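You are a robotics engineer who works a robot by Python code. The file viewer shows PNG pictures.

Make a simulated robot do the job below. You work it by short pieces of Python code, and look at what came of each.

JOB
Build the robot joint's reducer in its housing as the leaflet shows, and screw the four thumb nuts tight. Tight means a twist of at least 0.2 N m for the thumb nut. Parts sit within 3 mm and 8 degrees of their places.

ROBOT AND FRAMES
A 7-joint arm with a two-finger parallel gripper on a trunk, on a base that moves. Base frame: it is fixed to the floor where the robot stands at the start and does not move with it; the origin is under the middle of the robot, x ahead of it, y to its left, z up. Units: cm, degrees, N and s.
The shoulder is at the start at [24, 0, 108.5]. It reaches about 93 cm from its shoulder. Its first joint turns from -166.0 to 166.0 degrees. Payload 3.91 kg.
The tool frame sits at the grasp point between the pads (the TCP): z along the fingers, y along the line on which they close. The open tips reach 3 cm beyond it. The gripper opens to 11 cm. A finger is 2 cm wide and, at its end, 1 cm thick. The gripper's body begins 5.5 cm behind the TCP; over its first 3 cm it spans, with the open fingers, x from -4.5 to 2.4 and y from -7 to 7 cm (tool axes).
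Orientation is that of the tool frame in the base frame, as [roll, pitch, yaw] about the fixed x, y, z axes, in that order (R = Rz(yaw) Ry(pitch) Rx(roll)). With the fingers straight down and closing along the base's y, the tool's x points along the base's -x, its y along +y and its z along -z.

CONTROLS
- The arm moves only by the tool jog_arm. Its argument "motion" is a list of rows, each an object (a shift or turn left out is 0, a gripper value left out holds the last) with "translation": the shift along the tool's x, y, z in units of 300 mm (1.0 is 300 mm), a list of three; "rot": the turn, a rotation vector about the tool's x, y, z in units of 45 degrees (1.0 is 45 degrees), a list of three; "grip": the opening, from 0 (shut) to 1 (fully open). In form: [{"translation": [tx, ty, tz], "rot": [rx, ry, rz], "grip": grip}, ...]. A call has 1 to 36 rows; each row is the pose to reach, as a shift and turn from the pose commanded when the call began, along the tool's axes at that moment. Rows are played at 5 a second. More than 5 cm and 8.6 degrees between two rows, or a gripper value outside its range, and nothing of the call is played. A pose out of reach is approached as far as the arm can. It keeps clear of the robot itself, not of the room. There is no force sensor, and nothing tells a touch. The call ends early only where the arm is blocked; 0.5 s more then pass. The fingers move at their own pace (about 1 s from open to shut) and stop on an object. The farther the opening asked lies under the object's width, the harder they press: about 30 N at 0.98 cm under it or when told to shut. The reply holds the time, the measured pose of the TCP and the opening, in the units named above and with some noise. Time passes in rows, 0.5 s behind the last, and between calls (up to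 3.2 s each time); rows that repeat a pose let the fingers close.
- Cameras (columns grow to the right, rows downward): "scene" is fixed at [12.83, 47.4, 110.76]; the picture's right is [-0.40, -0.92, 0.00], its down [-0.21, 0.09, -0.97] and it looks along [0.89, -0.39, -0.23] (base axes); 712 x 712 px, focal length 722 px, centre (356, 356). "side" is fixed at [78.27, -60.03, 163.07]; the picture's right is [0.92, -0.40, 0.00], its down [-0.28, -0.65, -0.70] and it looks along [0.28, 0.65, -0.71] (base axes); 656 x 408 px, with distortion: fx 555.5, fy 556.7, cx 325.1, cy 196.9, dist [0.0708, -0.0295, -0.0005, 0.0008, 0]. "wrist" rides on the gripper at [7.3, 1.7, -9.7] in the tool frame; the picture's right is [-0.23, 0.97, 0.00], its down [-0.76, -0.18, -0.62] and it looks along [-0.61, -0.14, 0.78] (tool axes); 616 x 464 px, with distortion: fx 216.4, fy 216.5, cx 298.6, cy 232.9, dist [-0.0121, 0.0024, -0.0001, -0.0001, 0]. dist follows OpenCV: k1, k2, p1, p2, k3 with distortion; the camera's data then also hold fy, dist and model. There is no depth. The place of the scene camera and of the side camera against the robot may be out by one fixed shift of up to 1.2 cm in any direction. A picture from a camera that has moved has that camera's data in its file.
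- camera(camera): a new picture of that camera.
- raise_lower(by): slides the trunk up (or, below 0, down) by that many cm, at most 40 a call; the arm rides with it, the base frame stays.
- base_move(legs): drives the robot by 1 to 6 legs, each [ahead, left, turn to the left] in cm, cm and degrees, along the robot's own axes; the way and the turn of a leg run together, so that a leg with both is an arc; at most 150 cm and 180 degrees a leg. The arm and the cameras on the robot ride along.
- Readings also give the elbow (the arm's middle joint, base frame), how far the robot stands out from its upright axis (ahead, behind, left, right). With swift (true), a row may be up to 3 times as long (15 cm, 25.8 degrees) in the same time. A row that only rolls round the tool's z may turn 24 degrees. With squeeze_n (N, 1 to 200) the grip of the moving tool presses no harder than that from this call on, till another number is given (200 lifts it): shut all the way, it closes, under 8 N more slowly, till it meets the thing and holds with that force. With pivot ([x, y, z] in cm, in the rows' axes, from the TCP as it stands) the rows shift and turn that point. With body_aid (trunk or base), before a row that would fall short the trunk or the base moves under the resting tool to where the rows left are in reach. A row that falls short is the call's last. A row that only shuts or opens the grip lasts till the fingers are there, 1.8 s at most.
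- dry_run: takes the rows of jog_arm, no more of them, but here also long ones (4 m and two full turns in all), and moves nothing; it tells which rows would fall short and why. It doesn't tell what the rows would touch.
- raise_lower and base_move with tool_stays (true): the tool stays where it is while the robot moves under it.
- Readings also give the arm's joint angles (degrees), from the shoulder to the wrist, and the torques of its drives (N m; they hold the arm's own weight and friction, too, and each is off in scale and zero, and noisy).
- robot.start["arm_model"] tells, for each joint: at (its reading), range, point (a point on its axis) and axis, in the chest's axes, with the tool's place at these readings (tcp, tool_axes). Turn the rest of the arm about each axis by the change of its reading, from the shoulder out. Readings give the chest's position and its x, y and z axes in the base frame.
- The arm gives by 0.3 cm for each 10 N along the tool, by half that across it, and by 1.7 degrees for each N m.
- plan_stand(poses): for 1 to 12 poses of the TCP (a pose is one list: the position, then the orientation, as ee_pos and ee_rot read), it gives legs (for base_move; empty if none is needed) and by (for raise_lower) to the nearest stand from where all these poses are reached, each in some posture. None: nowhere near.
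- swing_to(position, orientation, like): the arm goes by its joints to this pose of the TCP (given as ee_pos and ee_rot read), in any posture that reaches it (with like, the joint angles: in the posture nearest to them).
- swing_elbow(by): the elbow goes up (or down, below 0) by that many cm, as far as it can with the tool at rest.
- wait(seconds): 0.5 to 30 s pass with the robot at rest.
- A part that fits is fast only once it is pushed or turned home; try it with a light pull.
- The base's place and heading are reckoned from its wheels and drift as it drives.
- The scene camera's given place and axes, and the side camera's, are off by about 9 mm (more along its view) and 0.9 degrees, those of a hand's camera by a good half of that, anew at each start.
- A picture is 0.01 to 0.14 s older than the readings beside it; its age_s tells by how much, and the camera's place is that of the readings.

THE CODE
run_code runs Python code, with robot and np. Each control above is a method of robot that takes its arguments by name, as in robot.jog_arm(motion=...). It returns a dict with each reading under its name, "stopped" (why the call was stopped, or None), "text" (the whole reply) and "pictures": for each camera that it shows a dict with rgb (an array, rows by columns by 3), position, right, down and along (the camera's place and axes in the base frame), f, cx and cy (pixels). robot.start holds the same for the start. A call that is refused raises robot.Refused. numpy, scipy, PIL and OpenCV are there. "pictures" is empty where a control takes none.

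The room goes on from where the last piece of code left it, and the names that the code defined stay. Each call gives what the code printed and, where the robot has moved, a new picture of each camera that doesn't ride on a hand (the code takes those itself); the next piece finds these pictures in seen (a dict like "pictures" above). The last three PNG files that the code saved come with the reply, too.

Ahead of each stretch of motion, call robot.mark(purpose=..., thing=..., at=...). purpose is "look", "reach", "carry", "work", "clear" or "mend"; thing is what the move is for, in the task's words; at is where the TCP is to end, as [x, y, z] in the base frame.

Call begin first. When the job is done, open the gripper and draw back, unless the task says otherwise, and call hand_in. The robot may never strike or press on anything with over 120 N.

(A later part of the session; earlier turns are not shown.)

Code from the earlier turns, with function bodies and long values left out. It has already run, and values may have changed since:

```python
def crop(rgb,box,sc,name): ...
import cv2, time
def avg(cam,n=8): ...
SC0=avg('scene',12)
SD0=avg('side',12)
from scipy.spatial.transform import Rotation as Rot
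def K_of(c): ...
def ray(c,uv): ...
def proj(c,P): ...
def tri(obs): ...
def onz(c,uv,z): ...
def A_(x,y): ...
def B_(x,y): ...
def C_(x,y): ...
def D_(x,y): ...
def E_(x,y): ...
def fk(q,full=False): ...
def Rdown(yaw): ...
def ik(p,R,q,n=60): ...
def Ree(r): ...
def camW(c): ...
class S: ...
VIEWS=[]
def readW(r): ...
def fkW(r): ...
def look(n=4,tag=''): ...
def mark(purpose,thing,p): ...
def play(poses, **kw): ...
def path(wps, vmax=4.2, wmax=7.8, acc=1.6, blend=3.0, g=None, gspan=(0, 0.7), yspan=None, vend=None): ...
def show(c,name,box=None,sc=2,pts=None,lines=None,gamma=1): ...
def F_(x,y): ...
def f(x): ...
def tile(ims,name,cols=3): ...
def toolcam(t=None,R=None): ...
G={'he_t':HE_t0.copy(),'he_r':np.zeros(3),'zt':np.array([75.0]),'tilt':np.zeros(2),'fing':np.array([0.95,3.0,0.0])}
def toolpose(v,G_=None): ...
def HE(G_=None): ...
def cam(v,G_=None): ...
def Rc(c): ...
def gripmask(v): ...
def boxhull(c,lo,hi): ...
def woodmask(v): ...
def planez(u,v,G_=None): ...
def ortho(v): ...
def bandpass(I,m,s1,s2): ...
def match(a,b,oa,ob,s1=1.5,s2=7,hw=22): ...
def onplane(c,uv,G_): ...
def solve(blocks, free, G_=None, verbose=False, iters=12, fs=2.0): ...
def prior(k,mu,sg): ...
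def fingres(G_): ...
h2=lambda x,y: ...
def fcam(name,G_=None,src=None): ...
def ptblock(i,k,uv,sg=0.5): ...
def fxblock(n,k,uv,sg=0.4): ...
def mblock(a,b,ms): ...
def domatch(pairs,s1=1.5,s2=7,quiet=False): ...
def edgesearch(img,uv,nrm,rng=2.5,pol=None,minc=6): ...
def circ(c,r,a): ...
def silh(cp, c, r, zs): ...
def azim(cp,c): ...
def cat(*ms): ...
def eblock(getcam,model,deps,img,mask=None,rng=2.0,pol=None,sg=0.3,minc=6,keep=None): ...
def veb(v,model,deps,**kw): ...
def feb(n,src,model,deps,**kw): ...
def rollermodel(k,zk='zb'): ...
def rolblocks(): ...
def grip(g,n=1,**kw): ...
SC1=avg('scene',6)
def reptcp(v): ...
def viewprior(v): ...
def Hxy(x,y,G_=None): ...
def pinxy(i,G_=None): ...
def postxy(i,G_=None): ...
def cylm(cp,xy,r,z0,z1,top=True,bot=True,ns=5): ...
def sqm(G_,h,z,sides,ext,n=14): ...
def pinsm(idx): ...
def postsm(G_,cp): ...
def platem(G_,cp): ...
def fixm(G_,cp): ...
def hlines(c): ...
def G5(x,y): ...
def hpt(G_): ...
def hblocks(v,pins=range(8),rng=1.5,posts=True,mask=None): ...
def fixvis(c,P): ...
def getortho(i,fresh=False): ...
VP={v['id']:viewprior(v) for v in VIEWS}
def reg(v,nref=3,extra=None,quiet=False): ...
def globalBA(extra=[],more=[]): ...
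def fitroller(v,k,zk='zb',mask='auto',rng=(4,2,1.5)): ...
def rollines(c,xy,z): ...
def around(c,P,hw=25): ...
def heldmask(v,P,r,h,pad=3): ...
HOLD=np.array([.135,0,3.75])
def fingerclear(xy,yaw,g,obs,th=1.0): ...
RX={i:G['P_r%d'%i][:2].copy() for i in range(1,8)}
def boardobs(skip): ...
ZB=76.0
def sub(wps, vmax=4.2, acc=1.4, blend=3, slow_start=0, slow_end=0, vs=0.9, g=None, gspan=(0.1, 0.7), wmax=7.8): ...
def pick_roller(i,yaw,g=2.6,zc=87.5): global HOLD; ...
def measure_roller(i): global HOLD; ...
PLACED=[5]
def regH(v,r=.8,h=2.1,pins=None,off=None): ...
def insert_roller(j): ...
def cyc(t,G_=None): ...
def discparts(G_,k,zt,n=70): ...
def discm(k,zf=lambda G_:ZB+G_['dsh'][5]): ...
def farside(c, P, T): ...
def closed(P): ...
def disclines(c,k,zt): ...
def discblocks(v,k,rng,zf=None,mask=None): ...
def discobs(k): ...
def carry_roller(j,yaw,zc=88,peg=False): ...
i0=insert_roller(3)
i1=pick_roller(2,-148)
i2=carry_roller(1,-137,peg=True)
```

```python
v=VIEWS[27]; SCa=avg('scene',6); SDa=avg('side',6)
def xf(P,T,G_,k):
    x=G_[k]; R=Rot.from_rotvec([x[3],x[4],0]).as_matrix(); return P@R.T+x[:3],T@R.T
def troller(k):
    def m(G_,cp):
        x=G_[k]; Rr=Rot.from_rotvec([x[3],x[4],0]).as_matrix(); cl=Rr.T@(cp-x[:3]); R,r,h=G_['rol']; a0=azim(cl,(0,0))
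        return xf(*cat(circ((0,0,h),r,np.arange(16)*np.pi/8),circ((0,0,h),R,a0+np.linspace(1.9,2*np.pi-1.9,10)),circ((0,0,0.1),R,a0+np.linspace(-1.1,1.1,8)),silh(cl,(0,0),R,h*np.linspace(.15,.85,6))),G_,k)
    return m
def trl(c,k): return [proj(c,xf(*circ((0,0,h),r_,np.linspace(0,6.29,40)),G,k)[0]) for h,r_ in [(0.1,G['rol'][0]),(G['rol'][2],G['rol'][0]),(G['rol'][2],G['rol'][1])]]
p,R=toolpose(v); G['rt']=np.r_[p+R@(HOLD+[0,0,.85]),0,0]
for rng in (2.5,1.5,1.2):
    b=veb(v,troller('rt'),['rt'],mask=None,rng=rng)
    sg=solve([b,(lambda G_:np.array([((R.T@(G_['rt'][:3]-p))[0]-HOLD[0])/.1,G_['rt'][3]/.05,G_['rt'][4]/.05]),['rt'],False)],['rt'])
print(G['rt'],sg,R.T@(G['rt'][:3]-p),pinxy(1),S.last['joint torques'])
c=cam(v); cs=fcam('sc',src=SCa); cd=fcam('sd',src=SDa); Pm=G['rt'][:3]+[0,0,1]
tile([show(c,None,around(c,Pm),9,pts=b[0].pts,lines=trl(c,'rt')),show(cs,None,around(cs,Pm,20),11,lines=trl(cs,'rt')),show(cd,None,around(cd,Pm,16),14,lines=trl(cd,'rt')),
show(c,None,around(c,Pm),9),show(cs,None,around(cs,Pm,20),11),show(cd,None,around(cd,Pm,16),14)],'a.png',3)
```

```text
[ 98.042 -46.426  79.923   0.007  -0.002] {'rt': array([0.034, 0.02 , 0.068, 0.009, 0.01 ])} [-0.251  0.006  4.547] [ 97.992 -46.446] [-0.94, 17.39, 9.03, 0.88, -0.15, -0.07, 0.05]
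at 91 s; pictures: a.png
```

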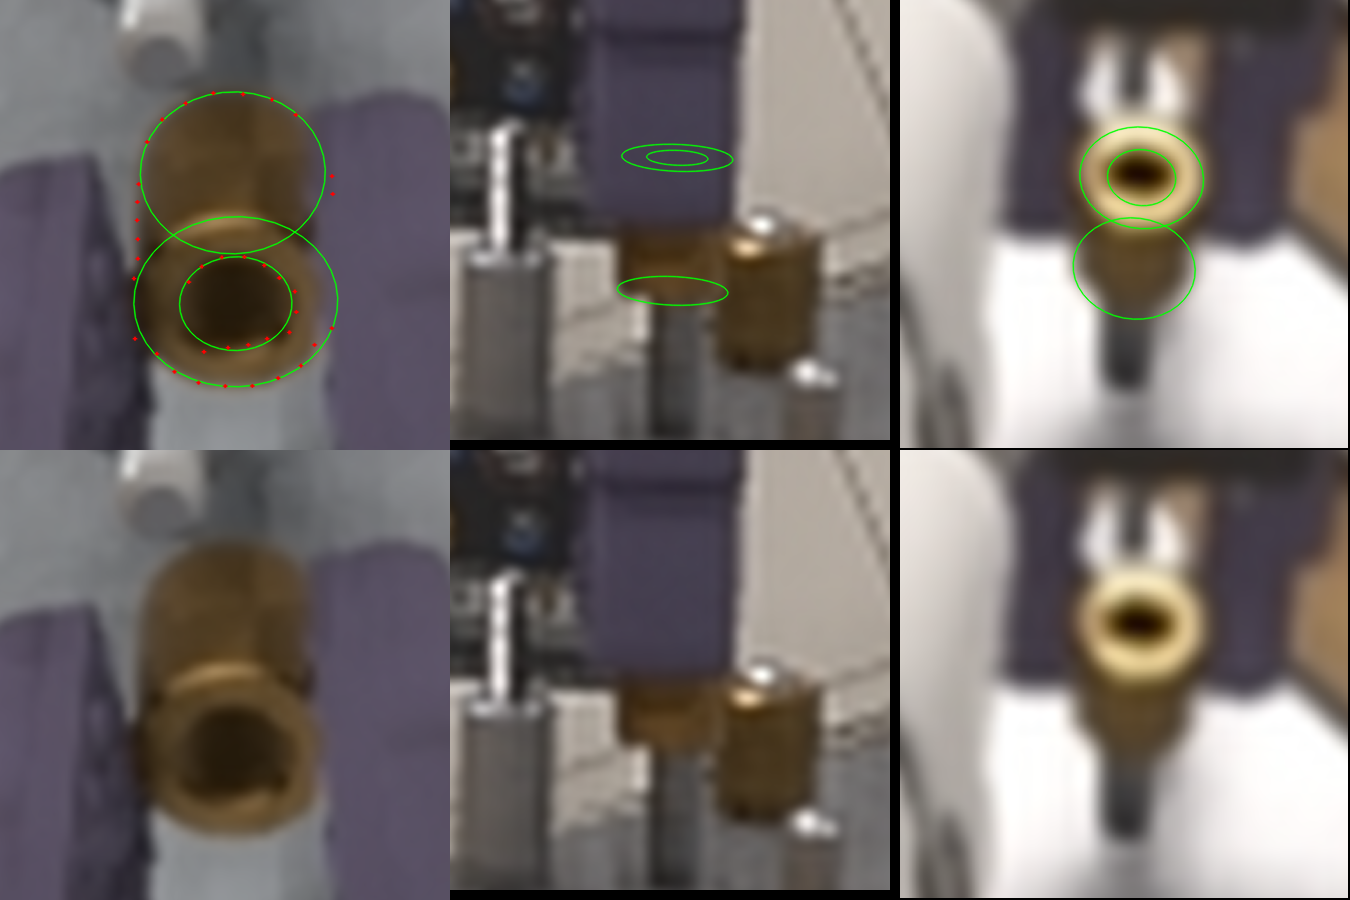

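```python
p,R=toolpose(VIEWS[27]); bot=G['rt'][:3]; p0=S.p+np.r_[(pinxy(1)-bot[:2])*.6,0]; D=bot[2]-G['Hz'][0]-.02
tq0=np.array(S.last['joint torques'])
play([(p0-[0,0,d],S.yaw,0) for d in (.15,.5,1.1,D-.3,D)])
dt=np.array(S.last['joint torques'])-tq0; print('dtorque',dt); assert abs(dt[1])<2.5 and abs(dt[2])<2.5
mark('clear','roller',S.p+[0,0,6]); grip(2.6); PLACED.append(1)
v=look(2,'released'); v['noref']=True; VP[v['id']]=viewprior(v); i0=show(v,None,(275,175,325,225),9)
G['r1']=G['P_r1'][:2].copy(); fitroller(VIEWS[26],'r1'); print(G['r1']); RX[1]=G['r1'].copy()
tgt=np.r_[RX[1],ZB+3.55]; mark('reach','last roller',tgt); yaw=-110
play(sub([(np.r_[S.p[:2],87.5],S.yaw),(np.r_[tgt[:2],87.5],yaw),(tgt+[0,0,1.0],yaw)],blend=[2.5,3.5],slow_start=1,slow_end=1.5,vs=1.0))
v=look(4,'r1 near'); reg(v); b=fitroller(v,'r1',mask=None,rng=(2,1.5,1.2)); p,R=toolpose(v); print(G['r1'],R.T@(np.r_[G['r1'],ZB]-p)); c=cam(v)
tile([i0,show(c,None,around(c,[*G['r1'],77]),9,pts=b[0].pts,lines=rollines(c,G['r1'],G['zb'][0]))],'a.png',2)
```

```text
t 92.2 cmd [ 98.299 -46.227  82.308] -137.0 ee-cmd [-0.06  -0.102  0.062] fk-cmd [-0.131 -0.137  0.012] drot [ 0.35 -0.08 -0.1 ] open 1.47 q [78.7, 92.4, -101.3, 106.6, -90.7, 78.4, -15.2] stop None
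dtorque [ 0.65  0.65  1.11  1.02  0.04 -0.2   0.  ]
t 93.2 cmd [ 98.299 -46.227  82.308] -137.0 ee-cmd [-0.069 -0.098  0.072] fk-cmd [-0.11  -0.122  0.014] drot [ 0.28 -0.15 -0.1 ] open 2.6 q [78.7, 92.4, -101.3, 106.6, -90.7, 78.3, -15.2] stop None
[91.574  9.879]
t 97.6 cmd [91.574  9.879 80.55 ] -110.0 ee-cmd [ 0.112 -0.11  -0.07 ] fk-cmd [ 0.001 -0.109 -0.036] drot [-0. -0. -0.] open 2.6 q [6.2, 90.5, -101.8, 100.9, -91.6, 78.5, 24.8] stop None
reg 29 refs [2, 3, 26] [11, 11, 13] d [ 0.01  -0.078 -0.021] [-0.106  0.099 -0.016] sg [0.008 0.01  0.017]
[91.588  9.846] [ 0.054 -0.008  4.529]
at 98 s; pictures: scene, side, a.png
```

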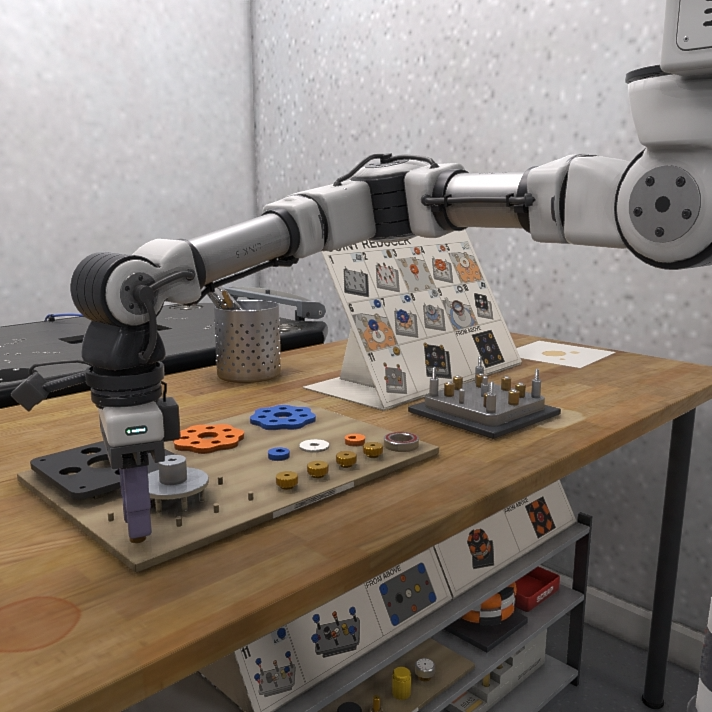

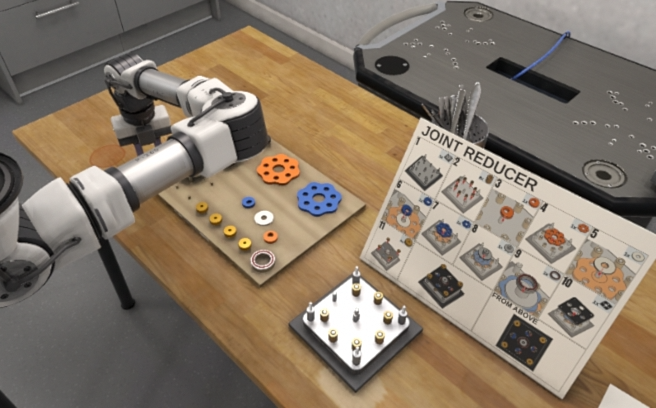

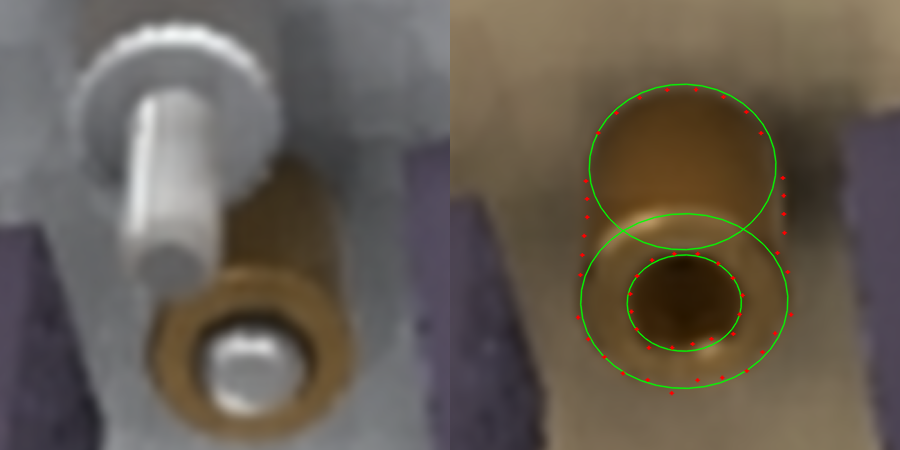

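```python
tgt=S.p+[-.05,.02,-1.05]
play([(S.p*.6+tgt*.4,S.yaw,2.6),(S.p*.15+tgt*.85,S.yaw,2.6),(tgt,S.yaw,2.6),(tgt,S.yaw,0)],squeeze_n=35)
RX[1]=G['r1'].copy(); i1=measure_roller(1); print(S.last['joint torques'])
mark('carry','last roller',[*pinxy(2),81.5])
play([(tgt+[0,0,d],S.yaw,0) for d in (.15,.4,.75,1.2,1.6)]); print(S.last['joint torques'])
v=look(3,'r1 lifted'); v['noref']=True; VP[v['id']]=viewprior(v)
tile([show(x,None,(275,180,325,235),9) for x in VIEWS[-2:]]+[i1],'a.png',3)
```

```text
t 98.9 cmd [91.524  9.899 79.5  ] -110.0 ee-cmd [-0.166 -0.034  0.02 ] fk-cmd [-0.127 -0.04   0.073] drot [-0. -0. -0.] open 1.53 q [5.9, 89.8, -102.6, 100.7, -92.4, 77.8, 25.1] stop None
reg 30 refs [29, 2, 3] [17, 11, 11] d [-0.108 -0.016  0.064] [-0.071  0.115 -0.034] sg [0.006 0.006 0.012]
before closing [0.03  0.179 3.563] fit [ 0.052 -0.02   3.564]
[-0.05, 19.0, 9.63, 1.87, -0.06, 0.15, -0.02]
t 100.4 cmd [91.524  9.899 81.1  ] -110.0 ee-cmd [-0.052  0.147  0.09 ] fk-cmd [-0.032  0.039  0.158] drot [ 0.03  0.09 -0.  ] open 1.52 q [6.1, 91.1, -101.2, 101.1, -91.0, 78.9, 25.1] stop None
[0.37, 19.41, 9.77, 2.12, -0.02, 0.24, 0.05]
at 100 s; pictures: scene, side, a.png
```

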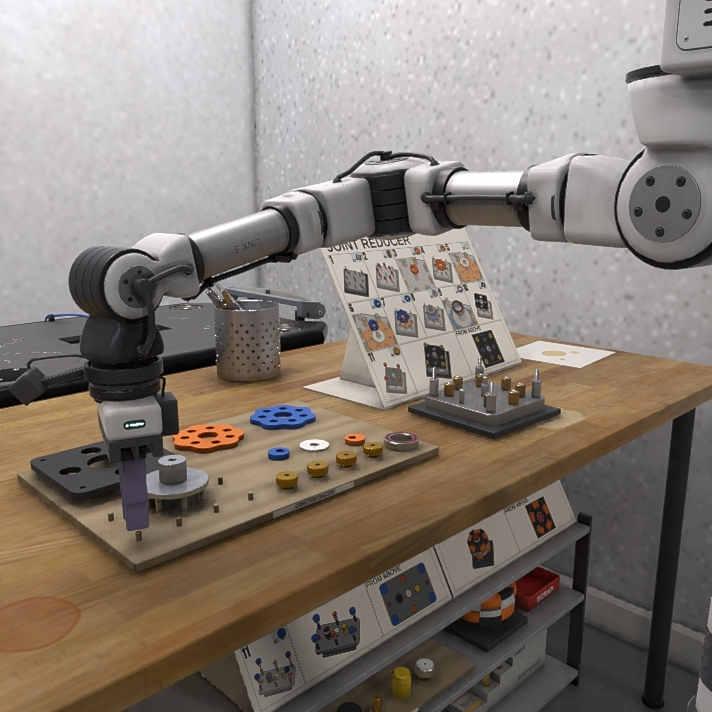

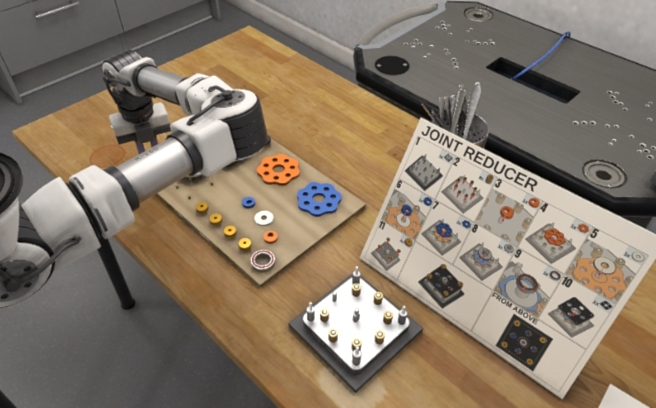

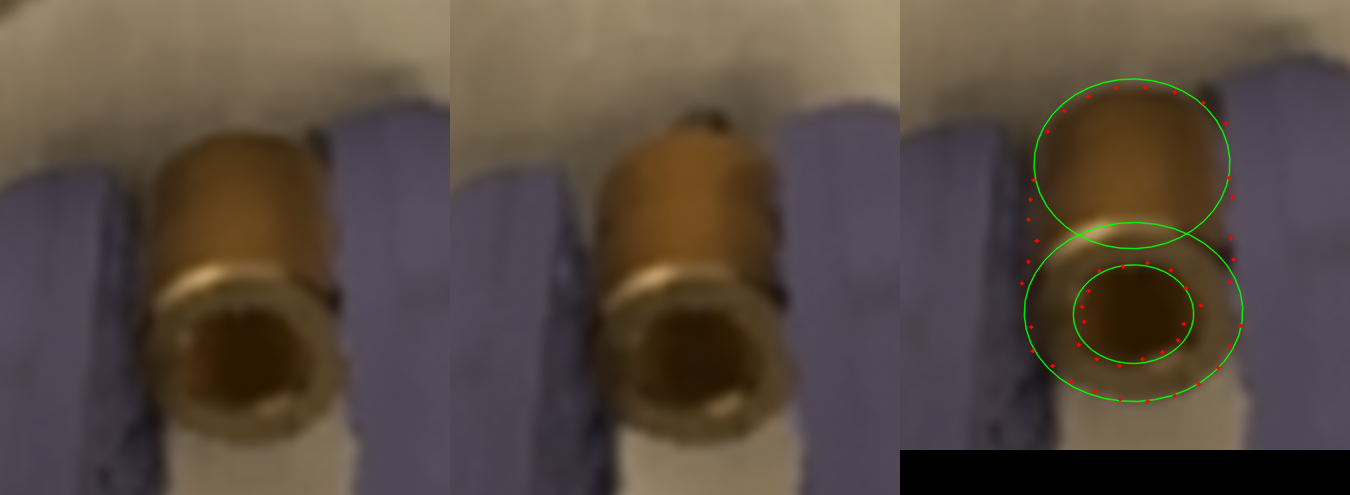

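```python
i2=carry_roller(2,-120); tile([i2],'b.png',1)
ims=[]
for i in [4,8,9,12,15,18,21,22]:
    v=VIEWS[i]; c=cam(v); P=np.r_[G['H'][:2],79.6]; d=c['position']-P
    print(i,'azimuth',round(np.degrees(np.arctan2(d[1],d[0]))),'elev',round(np.degrees(np.arctan2(d[2],np.hypot(d[0],d[1])))),proj(c,P))
    ims.append(show(c,None,around(c,P,22),8))
tile(ims,'a.png',4)
```

```text
t 104.7 cmd [ 94.27  -44.681  84.154] -120.0 ee-cmd [ 0.17   0.087 -0.084] fk-cmd [ 0.077  0.101 -0.143] drot [-0.04  0.14 -0.  ] open 1.52 q [83.3, 95.0, -99.3, 115.9, -89.4, 79.6, -27.9] stop None
reg 32 refs [27, 24, 4] [16, 12, 7] d [ 0.011  0.206 -0.09 ] [0.03  0.161 0.031] sg [0.005 0.006 0.008]
bottom [ 94.287 -44.445  80.5  ] pin [ 94.166 -44.683]
4 azimuth 93 elev 69 [332.626 156.338]
8 azimuth 39 elev 82 [299.077 108.512]
9 azimuth 38 elev 80 [298.207 116.198]
12 azimuth 6 elev 71 [248.283 137.35 ]
15 azimuth 69 elev 75 [262.342 127.598]
18 azimuth 108 elev 61 [373.712 172.021]
21 azimuth 47 elev 55 [233.466 204.353]
22 azimuth 46 elev 49 [221.21  224.084]
at 105 s; pictures: scene, side, b.png, a.png
```

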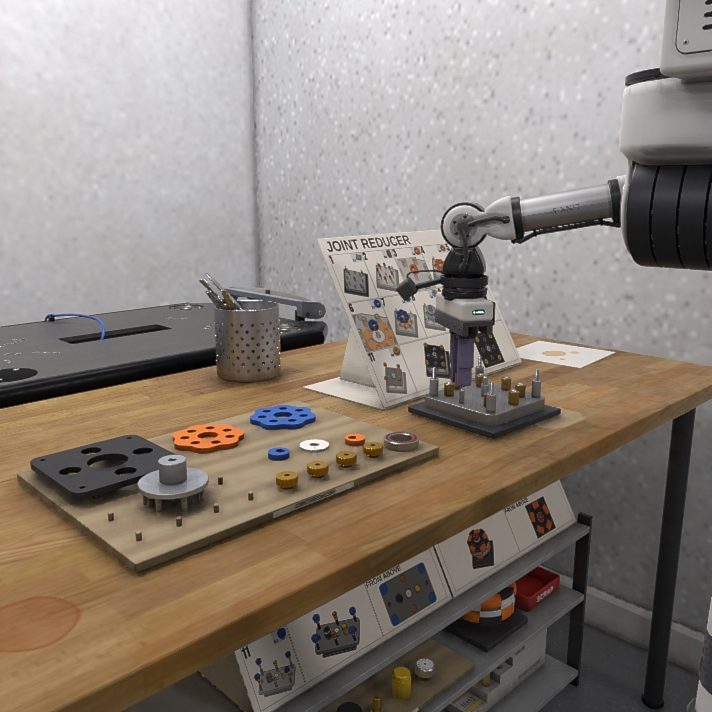

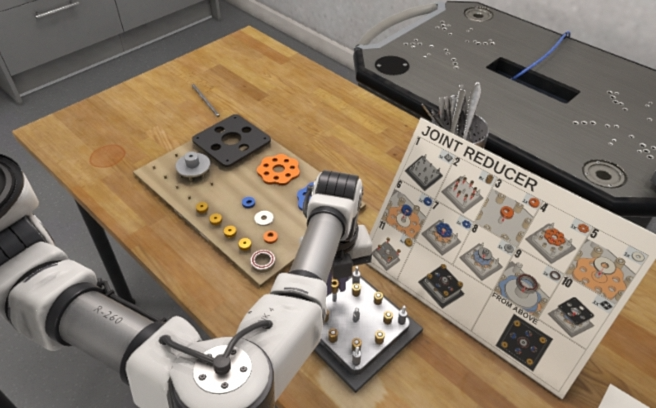

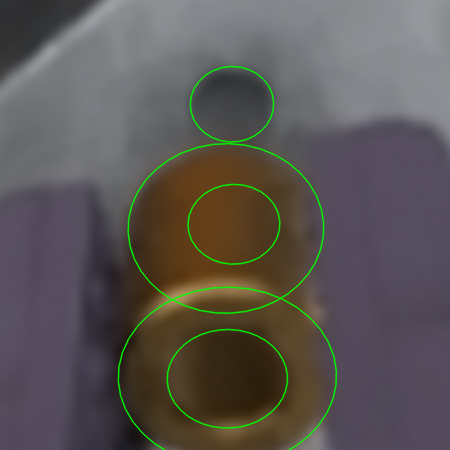

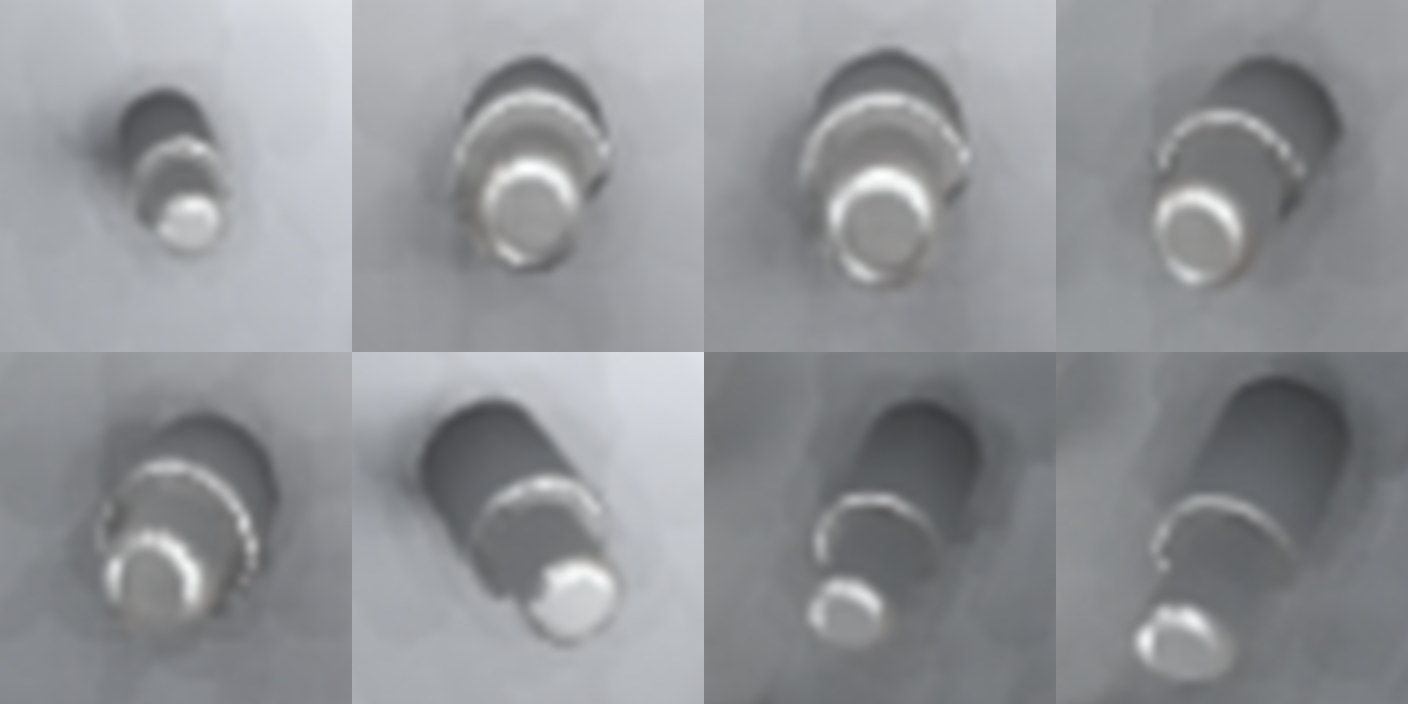

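```python
p,R=toolpose(VIEWS[-1]); bot=p+R@HOLD; p0=S.p+np.r_[pinxy(2)-bot[:2],0]
play([(p0-[0,0,.12],S.yaw,0),(p0-[0,0,.28],S.yaw,0)],squeeze_n=35)
v=look(4,'over pin2'); regH(v); p,R=toolpose(v); print('bottom',p+R@HOLD,'pin',pinxy(2))
i0=insert_roller(2); tile([i0],'b.png',1)
```

```text
t 105.3 cmd [ 94.149 -44.919  83.874] -120.0 ee-cmd [-0.06   0.087 -0.174] fk-cmd [-0.005  0.04  -0.084] drot [ 0.05  0.09 -0.  ] open 1.52 q [83.8, 94.9, -99.6, 116.0, -89.7, 79.3, -28.3] stop None
reg 33 refs [32, 27, 24] [19, 14, 11] d [-0.022  0.152 -0.019] [0.042 0.147 0.032] sg [0.004 0.005 0.007]
bottom [ 94.133 -44.736  80.291] pin [ 94.166 -44.683]
t 107.1 cmd [ 94.181 -44.866  81.497] -120.0 ee-cmd [-0.181 -0.028  0.023] fk-cmd [-0.005 -0.035  0.022] drot [ 0.17 -0.1   0.1 ] open 1.52 q [83.4, 93.3, -102.1, 115.4, -92.1, 77.6, -28.2] stop None
dtorque [ 1.12  0.07 -1.21 -0.33 -0.12  0.81 -0.04]
t 107.9 cmd [ 94.181 -44.866  81.497] -120.0 ee-cmd [-0.098  0.047  0.093] fk-cmd [-0.113 -0.133  0.026] drot [ 0.22 -0.01  0.  ] open 2.57 q [83.6, 93.3, -102.1, 115.5, -92.1, 77.6, -28.3] stop None
at 108 s; pictures: scene, side, b.png
```

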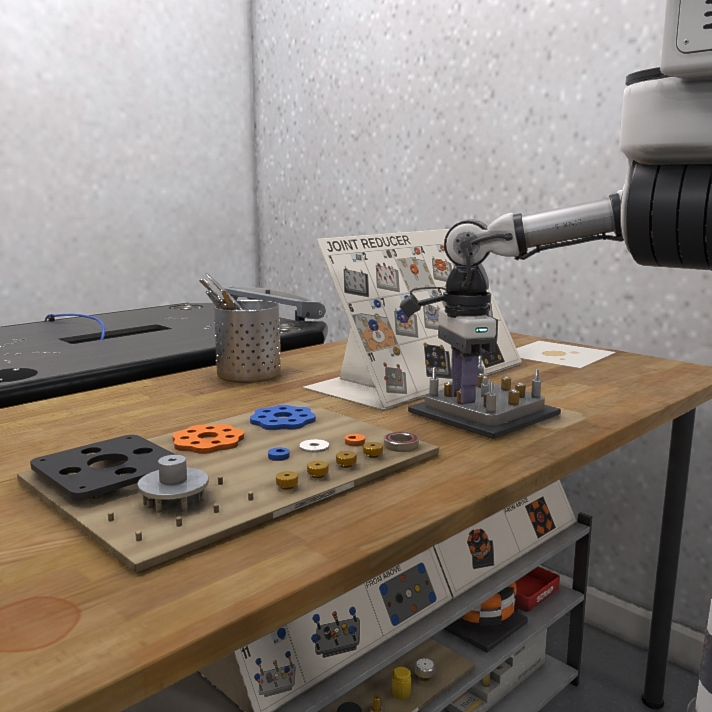

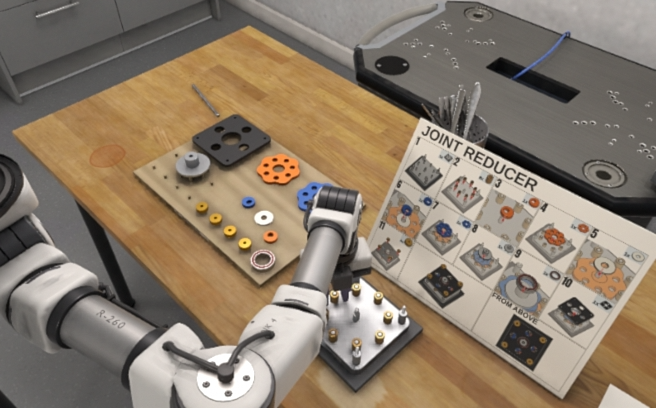

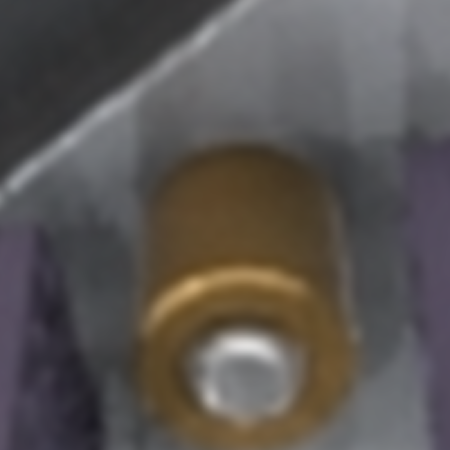

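```python
t=time.time(); globalBA(); print(time.time()-t)
def rect(c,xy,z,hw=1.0,n=330,norm=True,src=None):
    # top view: +u is up, +v is left
    a=np.linspace(hw,-hw,n); uu,vv=np.meshgrid(xy[0]+a,xy[1]+a,indexing='ij')
    uv=proj(c,np.stack([uu,vv,np.full_like(uu,z)],-1).reshape(-1,3)).reshape(n,n,2).astype(np.float32)
    img=c['img'] if 'img' in c else c['rgb'].astype(np.float32)
    im=cv2.remap(img,uv,None,cv2.INTER_LANCZOS4)
    if norm:
        lo,hi=np.percentile(im,[1,93]); im=(im-lo)/(hi-lo)*220+10
    return np.ascontiguousarray(np.clip(im,0,255).astype(np.uint8))
def rdraw(im,xy,hw,P,col=(0,255,0)):
    n=im.shape[0]; q=np.c_[(hw-(P[:,1]-xy[1])),(hw-(P[:,0]-xy[0]))]/(2*hw)*(n-1)
    cv2.polylines(im,[np.round(q*16).astype(np.int32)],False,col,1,cv2.LINE_AA,4); return im
ims=[]; A=np.linspace(0,2*np.pi,60)
for i in [4,8,9,10,12,13,15,16,18,19,21]:
    v=VIEWS[i]
    if i in (10,13,16,19):
        VP[i]=viewprior(v); pl=PLACED; PLACED=pl[:{10:1,13:2,16:3,19:4}[i]]; regH(v); PLACED=pl
    im=rect(cam(v),G['H'][:2],79.75); ims.append(rdraw(im,G['H'][:2],1.0,circ((*G['H'][:2],0),.53,A[::10]*0+A[::10])[0][:0] if False else circ((*G['H'][:2],0),.75,A)[0]))
ims.append(rect(fcam('sd'),G['H'][:2],79.75))
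tile(ims,'a.png',4)
```

```text
he_t [ 7.9    1.582 -9.934] [0.021 0.011 0.104]
he_r [-0.001  0.003 -0.011] [0. 0. 0.]
fing [0.973 3.006 0.077] [0.012 0.098 0.012]
zt [74.977] [0.104]
tilt [-0.001  0.   ] [0. 0.]
H [ 93.952 -50.186  -0.039] [0.018 0.022 0.001]
Hz [77.91  76.007] [0.104 0.105]
pin [5.508 0.39  2.137] [0.004 0.001 0.008]
post [5.606 0.685 2.7   0.278 4.497] [0.004 0.002 0.01  0.003 0.009]
plate [6.981 1.2   8.48 ] [0.005 0.01  0.006]
28.118361949920654
reg 10 refs [9, 8, 12] [15, 15, 8] d [-0.073  0.025  0.005] [ 0.307  0.033 -0.133] sg [0.002 0.002 0.002]
reg 13 refs [8, 9, 12] [6, 6, 6] d [-0.011  0.189 -0.054] [-0.057  0.038 -0.118] sg [0.003 0.003 0.004]
reg 16 refs [15, 24, 0] [8, 4] d [-0.126  0.002  0.088] [0.276 0.041 0.229] sg [0.004 0.002 0.006]
reg 19 refs [18, 24, 4] [6, 5, 6] d [-0.161  0.168 -0.107] [-0.099 -0.073  0.132] sg [0.004 0.003 0.004]
at 108 s; pictures: a.png
```

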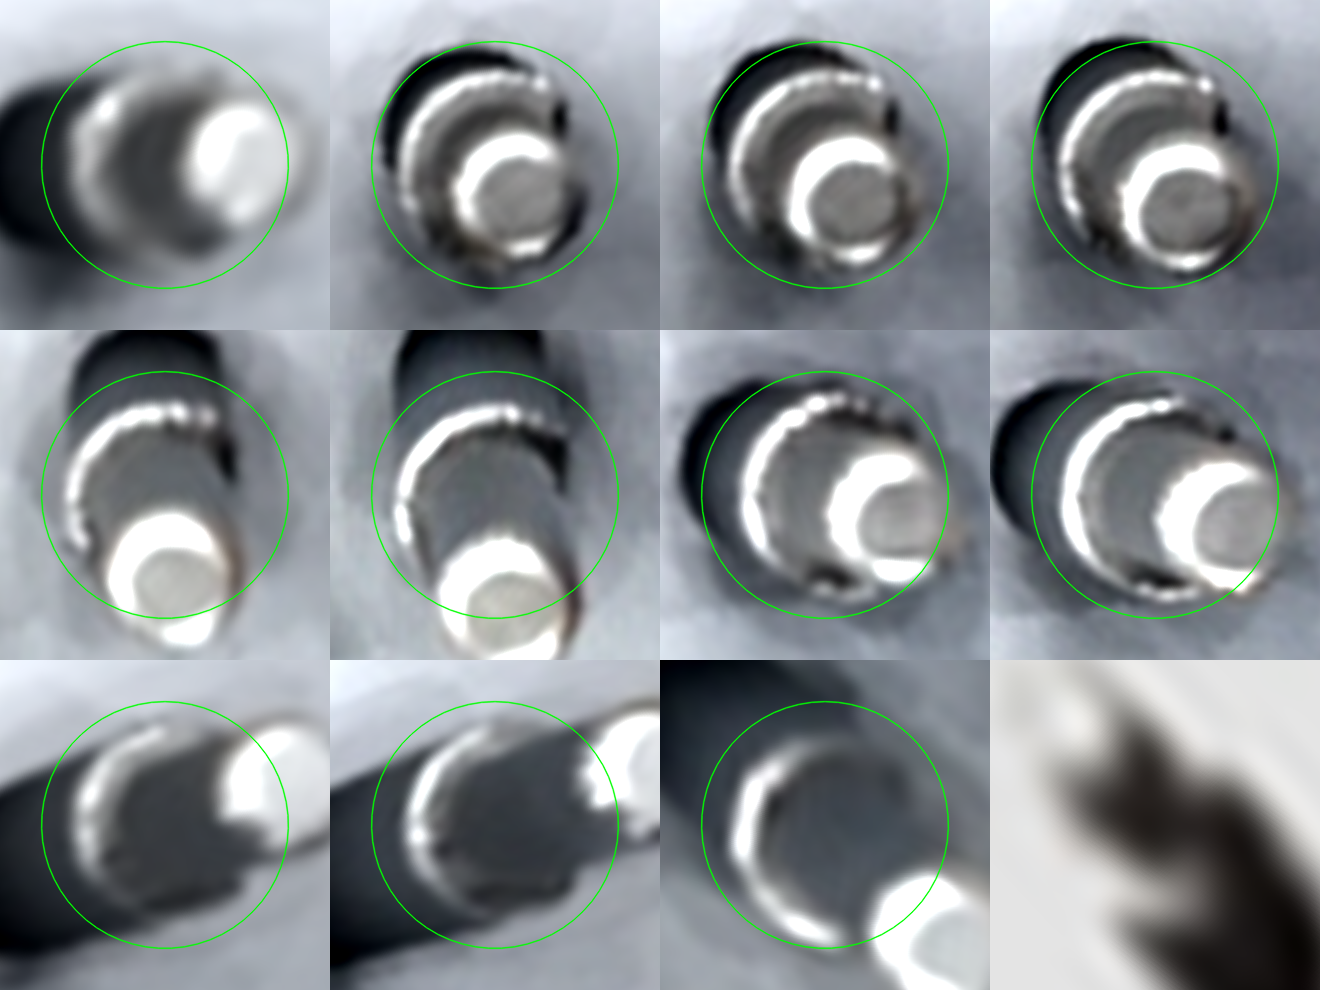

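```python
VP[7]=viewprior(VIEWS[7]); reg(VIEWS[7])
G['cs']=np.array([1.35,0.3,0.62,0.42,0.85])   # R, ecc, bore r, flat distance, thickness
def camparts(G_,k,zt,sgn):
    # k: centre u,v, azimuth of the flat's normal (from the bore's axis); sgn +1: disc centre lies toward the flat
    u,v,a=G_[k][:3]; R,e,r,f,h=G_['cs']; n=np.array([np.cos(a),np.sin(a)]); b=np.array([u,v])-sgn*e*n; al=np.arccos(f/r)
    o=circ((u,v,zt),R,np.arange(28)*2*np.pi/28)
    P,T=circ((*b,zt),r,a+np.linspace(al+.2,2*np.pi-al-.2,14)); hc=np.sqrt(r*r-f*f); t=np.array([-n[1],n[0]])
    F=np.array([[*(b+f*n+s_*hc*t),zt] for s_ in np.linspace(-.7,.7,9)])
    return [o,(P,-T),(F,np.tile([*-t,0],(9,1)))]
def camm(k,sgn,zf=lambda G_:ZB+G_['cs'][4]): return lambda G_,cp:cat(*camparts(G_,k,zf(G_),sgn))
def camlines(c,k,sgn,zt):
    o,b,f=camparts(G,k,zt,sgn); return [proj(c,closed(o[0])),proj(c,b[0]),proj(c,f[0])]
def cambot(k,zf=lambda G_:ZB): return lambda G_,cp:circ((*G_[k][:2],zf(G_)),G_['cs'][0],azim(cp,G_[k])+np.linspace(-1,1,8))
ims=[]
for k,vs in [('P_ocam',[5,6,7,14]),('P_bcam',[11,14,17,20])]:
    for i in vs: ims.append(rect(cam(VIEWS[i]),G[k][:2],76.85,1.8,300,norm=False))
tile(ims,'a.png',4); print(G['P_ocam'],G['P_bcam'],G['P_wash'],G['P_bear'],G['P_bc1'],G['P_bc2'],G['P_bc3'])
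```

```text
reg 7 refs [5, 6, 27] [17, 12, 9] d [-0.103 -0.01   0.031] [-0.046 -0.154  0.134] sg [0.009 0.008 0.003]
[ 96.457 -24.438  76.913] [ 99.505 -13.836  76.946] [ 99.    -19.394  76.535] [ 91.319 -28.147  77.327] [87.533 12.304 75.976] [ 87.72  -31.525  75.994] [117.593 -31.281  76.028]
at 108 s; pictures: a.png
```

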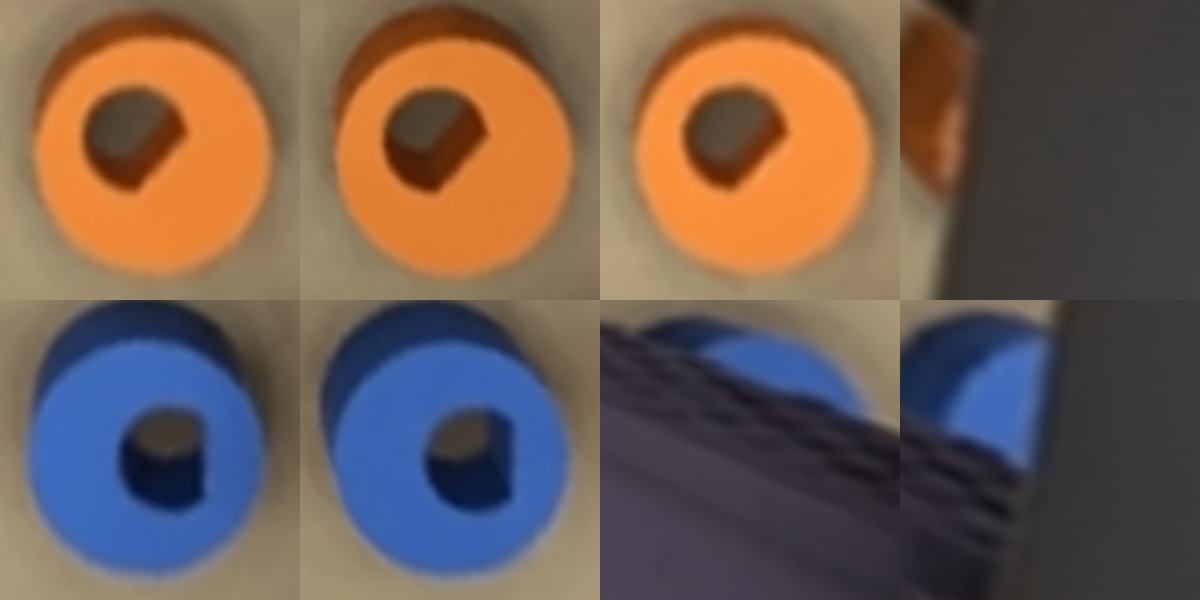

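```python
G['oc']=np.array([96.42,-24.46,np.radians(-131)]); G['bc']=np.array([99.42,-13.8,np.radians(-90)]); G['cs']=np.array([1.4,.3,.64,.44,.9]); G['zb2']=np.array([76.0])
def camblocks(v,k,sgn,rng,zf=None,bot=True,mask='auto'):
    m=camm(k,sgn) if zf is None else camm(k,sgn,zf); kw={} if isinstance(mask,str) else {'mask':mask}
    B=[veb(v,m,[k,'cs'],rng=rng,minc=10,**kw)]
    return B
for rng in (2,1.5,1.2):
    CB=sum([camblocks(VIEWS[i],k,s_,rng) for i,k,s_ in [(5,'oc',1),(6,'oc',1),(7,'oc',1),(11,'bc',-1),(14,'bc',-1),(26,'bc',-1)]],[])
    sg=solve(CB+[prior('dv11',G['dv11'].copy(),[.05]*3+[.001]*3)],['oc','bc','cs','dv11'])
for k in sg: print(k,G[k],sg[k])
print(np.degrees(G['oc'][2]),np.degrees(G['bc'][2]))
G['sh']=np.array([np.radians(-92),.58,.39,1.95,.39,3.1])  # flat azimuth, r, flat distance, shoulder h, upper r, top h
def Dpoly(z,n=30,G_=None):
    G_=G if G_ is None else G_
    a,r,f=G_['sh'][:3]; al=np.arccos(f/r); return closed(circ((*G_['H'][:2],z),r,a+np.linspace(al,2*np.pi-al,n))[0])
ims=[]
for i in [8,10,12,13,15,16,18,19,21,22,24,32]:
    if i==22: VP[22]=viewprior(VIEWS[22]); pl=PLACED; PLACED=pl[:5]; regH(VIEWS[22]); PLACED=pl
    c=cam(VIEWS[i]); z=G['Hz'][0]; zs=z+G['sh'][3]; im=rect(c,G['H'][:2],zs,1.1)
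    rdraw(im,G['H'][:2],1.1,Dpoly(zs))
    for Pl in [Dpoly(z),circ((*G['H'][:2],z+G['sh'][5]-.05),G['sh'][4],A)[0]]:
        rdraw(im,G['H'][:2],1.1,onz(c,proj(c,Pl),zs),(255,0,0))
    ims.append(im)
tile(ims[:10]+[show(cam(VIEWS[5]),None,around(cam(VIEWS[5]),[*G['oc'][:2],76.9],22),7,lines=camlines(cam(VIEWS[5]),'oc',1,ZB+G['cs'][4])),show(cam(VIEWS[14]),None,around(cam(VIEWS[14]),[*G['bc'][:2],76.9],22),7,lines=camlines(cam(VIEWS[14]),'bc',-1,ZB+G['cs'][4]))],'a.png',4)
```

```text
oc [ 96.504 -24.451  -2.303] [0.004 0.003 0.015]
bc [ 99.57  -13.78   -1.589] [0.004 0.005 0.014]
cs [1.392 0.296 0.618 0.423 1.059] [0.002 0.004 0.003 0.004 0.004]
dv11 [-0.175  0.006  0.03   0.001  0.001 -0.001] [0.025 0.008 0.029 0.001 0.001 0.001]
-131.96459275749646 -91.05479351191462
reg 22 refs [21, 24, 4] [] d [-0.063 -0.11  -0.039] [ 0.263  0.094 -0.246] sg [0.005 0.005 0.011]
at 108 s; pictures: a.png
```

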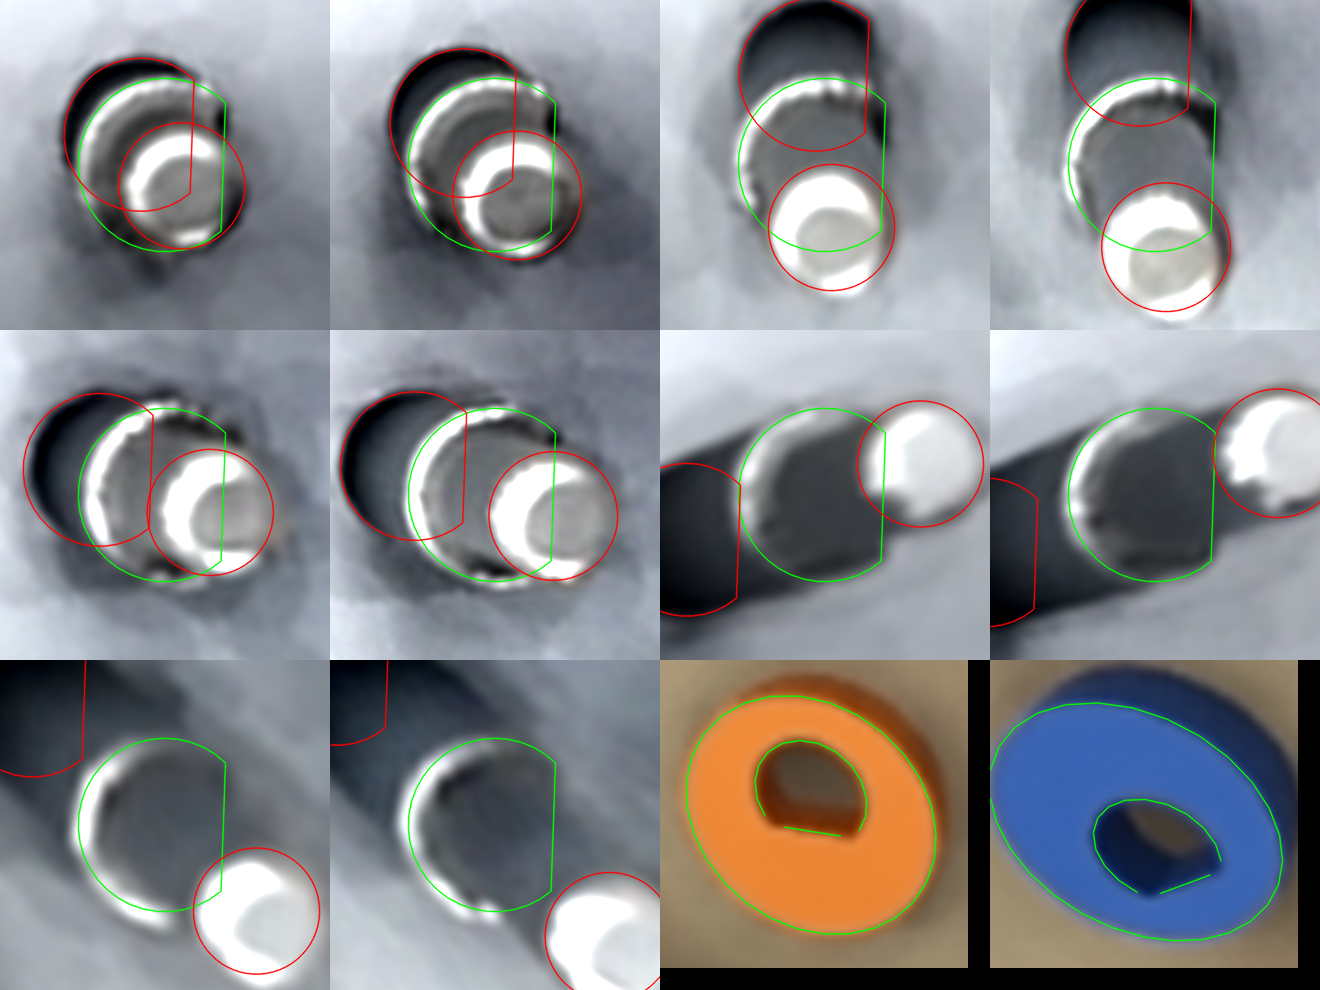

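```python
G['ws']=np.array([99.0,-19.4,2.0,0.65,0.5])     # washer u,v,R,r,top above board
G['br']=np.array([91.32,-28.15,2.45,1.6,1.3])   # bearing
G['zb2']=np.array([76.0])
def ringm(k): return lambda G_,cp:cat(circ((*G_[k][:2],ZB+G_[k][4]),G_[k][2],azim(cp,G_[k])+np.linspace(1.7,2*np.pi-1.7,16)),circ((*G_[k][:2],ZB+G_[k][4]),G_[k][3],azim(cp,G_[k])+np.linspace(-1.4,1.4,10)))
def ringall(k): return lambda G_,cp:cat(circ((*G_[k][:2],ZB+G_[k][4]),G_[k][2],np.arange(28)*2*np.pi/28),circ((*G_[k][:2],ZB+G_[k][4]),G_[k][3],np.arange(14)*2*np.pi/14))
def botm(k,Rf): return lambda G_,cp:circ((*G_[k][:2],G_['zb2'][0]),Rf(G_),azim(cp,G_[k])+np.linspace(-1,1,10))
for rng in (2,1.5,1.2):
    CB=sum([camblocks(VIEWS[i],k,s_,rng)+[veb(VIEWS[i],botm(k,lambda G_:G_['cs'][0]),[k,'cs','zb2'],rng=rng)] for i,k,s_ in [(5,'oc',1),(6,'oc',1),(7,'oc',1),(11,'bc',-1),(14,'bc',-1),(26,'bc',-1)]],[])
    for n,src in [('sc',SC0),('sd',SD0)]:
        CB+=[feb(n,src,(lambda k,s_:(lambda G_,cp:camparts(G_,k,ZB+G_['cs'][4],s_)[0]))(k,s_),[k,'cs'],rng=1.2,sg=.4) for k,s_ in [('oc',1),('bc',-1)]]
        CB+=[feb(n,src,ringall('ws'),['ws'],rng=1.2,sg=.4)]
    CB+=[feb('sc',SC0,botm(k,lambda G_:G_['cs'][0]),[k,'cs','zb2'],rng=1.2,sg=.4) for k in ('oc','bc')]
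    CB+=[veb(VIEWS[i],ringall('ws'),['ws'],rng=rng*1.5,minc=15) for i in (5,6,7,14)]
    DB=[discblocks(VIEWS[i],k,1.5) for i,k in [(11,'bd'),(11,'od'),(5,'bd'),(6,'bd'),(7,'bd'),(0,'bd'),(0,'od'),(14,'bd'),(14,'od'),(17,'od'),(20,'od'),(23,'od')]]
    DB+=[feb(n,src,discm(k),[k,'dsh'],rng=1.2,sg=.6) for n,src in [('sc',SC1),('sd',SD0)] for k in ('od','bd')]
    globalBA(CB+DB,['oc','bc','cs','ws','zb2','od','bd','dsh']) if rng==1.2 else solve(CB+DB,['oc','bc','cs','ws','zb2','od','bd','dsh'])
c=fcam('sc'); 
tile([show(c,None,(262,436,370,468),11,lines=camlines(c,'oc',1,ZB+G['cs'][4])+camlines(c,'bc',-1,ZB+G['cs'][4])+[proj(c,circ((*G['ws'][:2],ZB+G['ws'][4]),G['ws'][2],A)[0]),proj(c,circ((*G['ws'][:2],G['zb2'][0]),G['ws'][2],A)[0])]+[proj(c,circ((*G[k][:2],G['zb2'][0]),G['cs'][0],A)[0]) for k in ('oc','bc')]),show(c,None,(262,436,370,468),11)],'a.png',1)
```

```text
he_t [ 7.896  1.587 -9.938] [0.019 0.01  0.103]
he_r [-0.001  0.003 -0.011] [0. 0. 0.]
fing [0.972 3.006 0.077] [0.012 0.098 0.012]
zt [74.974] [0.103]
tilt [-0.001 -0.   ] [0. 0.]
H [ 93.956 -50.186  -0.039] [0.016 0.019 0.   ]
Hz [77.923 76.004] [0.103 0.103]
pin [5.509 0.392 2.136] [0.004 0.001 0.006]
post [5.61  0.688 2.7   0.279 4.507] [0.004 0.001 0.01  0.002 0.006]
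plate [6.979 1.2   8.489] [0.005 0.01  0.006]
oc [ 96.472 -24.477  -2.303] [0.015 0.018 0.015]
bc [ 99.542 -13.819  -1.583] [0.016 0.02  0.014]
cs [1.399 0.299 0.621 0.426 0.984] [0.002 0.003 0.003 0.004 0.103]
ws [ 99.036 -19.43    1.991   0.632   0.517] [0.015 0.019 0.002 0.003 0.103]
zb2 [76.21] [0.103]
od [111.025 -10.619  -0.223   0.449] [0.017 0.021 0.001 0.001]
bd [111.041 -23.619   0.226  -0.001] [0.017 0.021 0.001 0.002]
dsh [0.295 0.858 3.099 0.642 1.419 0.976] [0.002 0.003 0.003 0.002 0.002 0.103]
at 108 s; pictures: a.png
```

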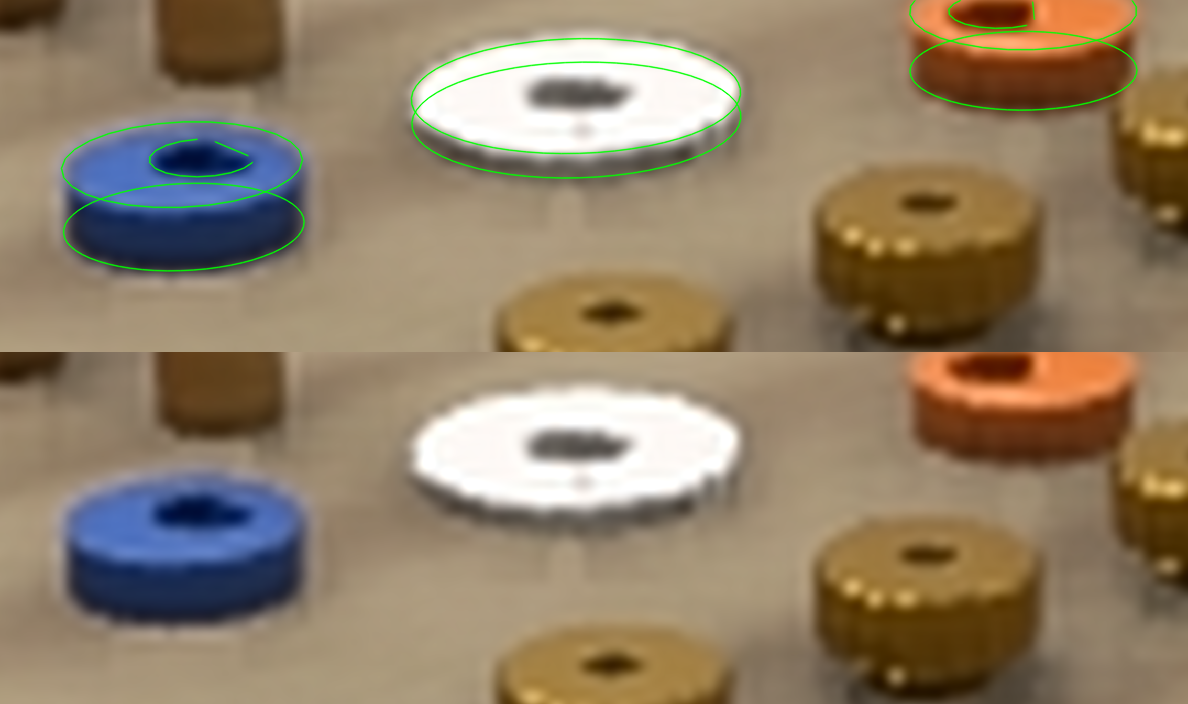

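```python
ZP=76.2  # parts' underside on the board
def goto_pick(xy,z,yaw,g,thing,zc=87.0,close=True,sq=25,slow_start=1.0,gspan=(0.2,0.7),bias=np.array([-.08,-.02,0.02])):
    tgt=np.r_[xy,z]-bias; mark('reach',thing,tgt)
    rows=sub([(np.r_[S.p[:2],zc],S.yaw),(np.r_[tgt[:2],zc],yaw),(tgt,yaw)],blend=[2.2,3.5],slow_start=slow_start,slow_end=1.2,vs=.9,g=g if abs(g-S.g)>.3 else None,gspan=gspan)
    play(rows+([(tgt,yaw,0)] if close else []),squeeze_n=sq)
def boardextra(v,items):
    def ex():
        B=[]
        for k in items:
            if k in ('od','bd'): B.append(discblocks(v,k,2.0))
            elif k=='ws': B.append(veb(v,ringall('ws'),['ws'],rng=2.5,minc=15))
            elif k in ('oc','bc'): B+=camblocks(v,k,1 if k=='oc' else -1,2.0)
        return B
    return ex
goto_pick(G['oc'][:2],79.42,-130,4.0,'orange cam')
v=look(5,'ocam gripped'); reg(v,extra=boardextra(v,['ws','bd','bc']))
def fitcam(v,k,sgn,zt,rngs=(3,1.5,1.2)):
    for rng in rngs:
        B=camblocks(v,k,sgn,rng,zf=lambda G_:zt,mask=None if False else 'auto'); solve(B,[k])
    return B[0]
def gripmask(v):
    m=np.zeros((464,616),np.uint8)
    cv2.fillPoly(m,[np.array([(20,464),(104,362),(138,303),(472,258),(528,320),(570,380),(616,440),(616,464)],np.int32)],1)
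    tc=toolcam(*HE()); g=v['r']['opening']
    for sg_ in (-1,1):
        for (z0,z1,th,w) in [(3.1,0.5,1.2,1.12),(0.9,-4,1.9,1.15),(-3.2,-5.5,2.3,1.4)]:
            P=np.array([[x,sg_*(g/2+y),z] for x in (-w,w) for y in (-0.08,th) for z in (z0,z1)])
            cv2.fillConvexPoly(m,cv2.convexHull(np.round(proj(tc,P)).astype(np.int32)),1)
    return m
G['och']=G['oc'].copy(); b=fitcam(v,'och',1,76.98); p,R=toolpose(v)
print('before',R.T@(np.r_[G['oc'][:2],ZP]-p),'now',R.T@(np.r_[G['och'][:2],ZP]-p),np.degrees(G['och'][2]))
c=cam(v); show(c,'a.png',around(c,[*G['och'][:2],76.9],36),10,pts=b[0].pts,lines=camlines(c,'och',1,76.98))
```

```text
t 111.5 cmd [ 96.552 -24.457  79.4  ] -130.0 ee-cmd [-0.062  0.004  0.09 ] fk-cmd [ 0.085 -0.029  0.15 ] drot [ 0.19  0.23 -0.2 ] open 2.67 q [57.5, 91.6, -104.9, 119.0, -95.8, 76.1, 12.2] stop None
reg 35 refs [7, 5, 24] [8, 7, 4] d [-0.036  0.1    0.235] [ 0.25   0.09  -0.206] sg [0.002 0.003 0.002]
before [-0.128  0.057  3.434] now [-0.114  0.016  3.434] -132.20764358765447
at 112 s; pictures: scene, side, a.png
```

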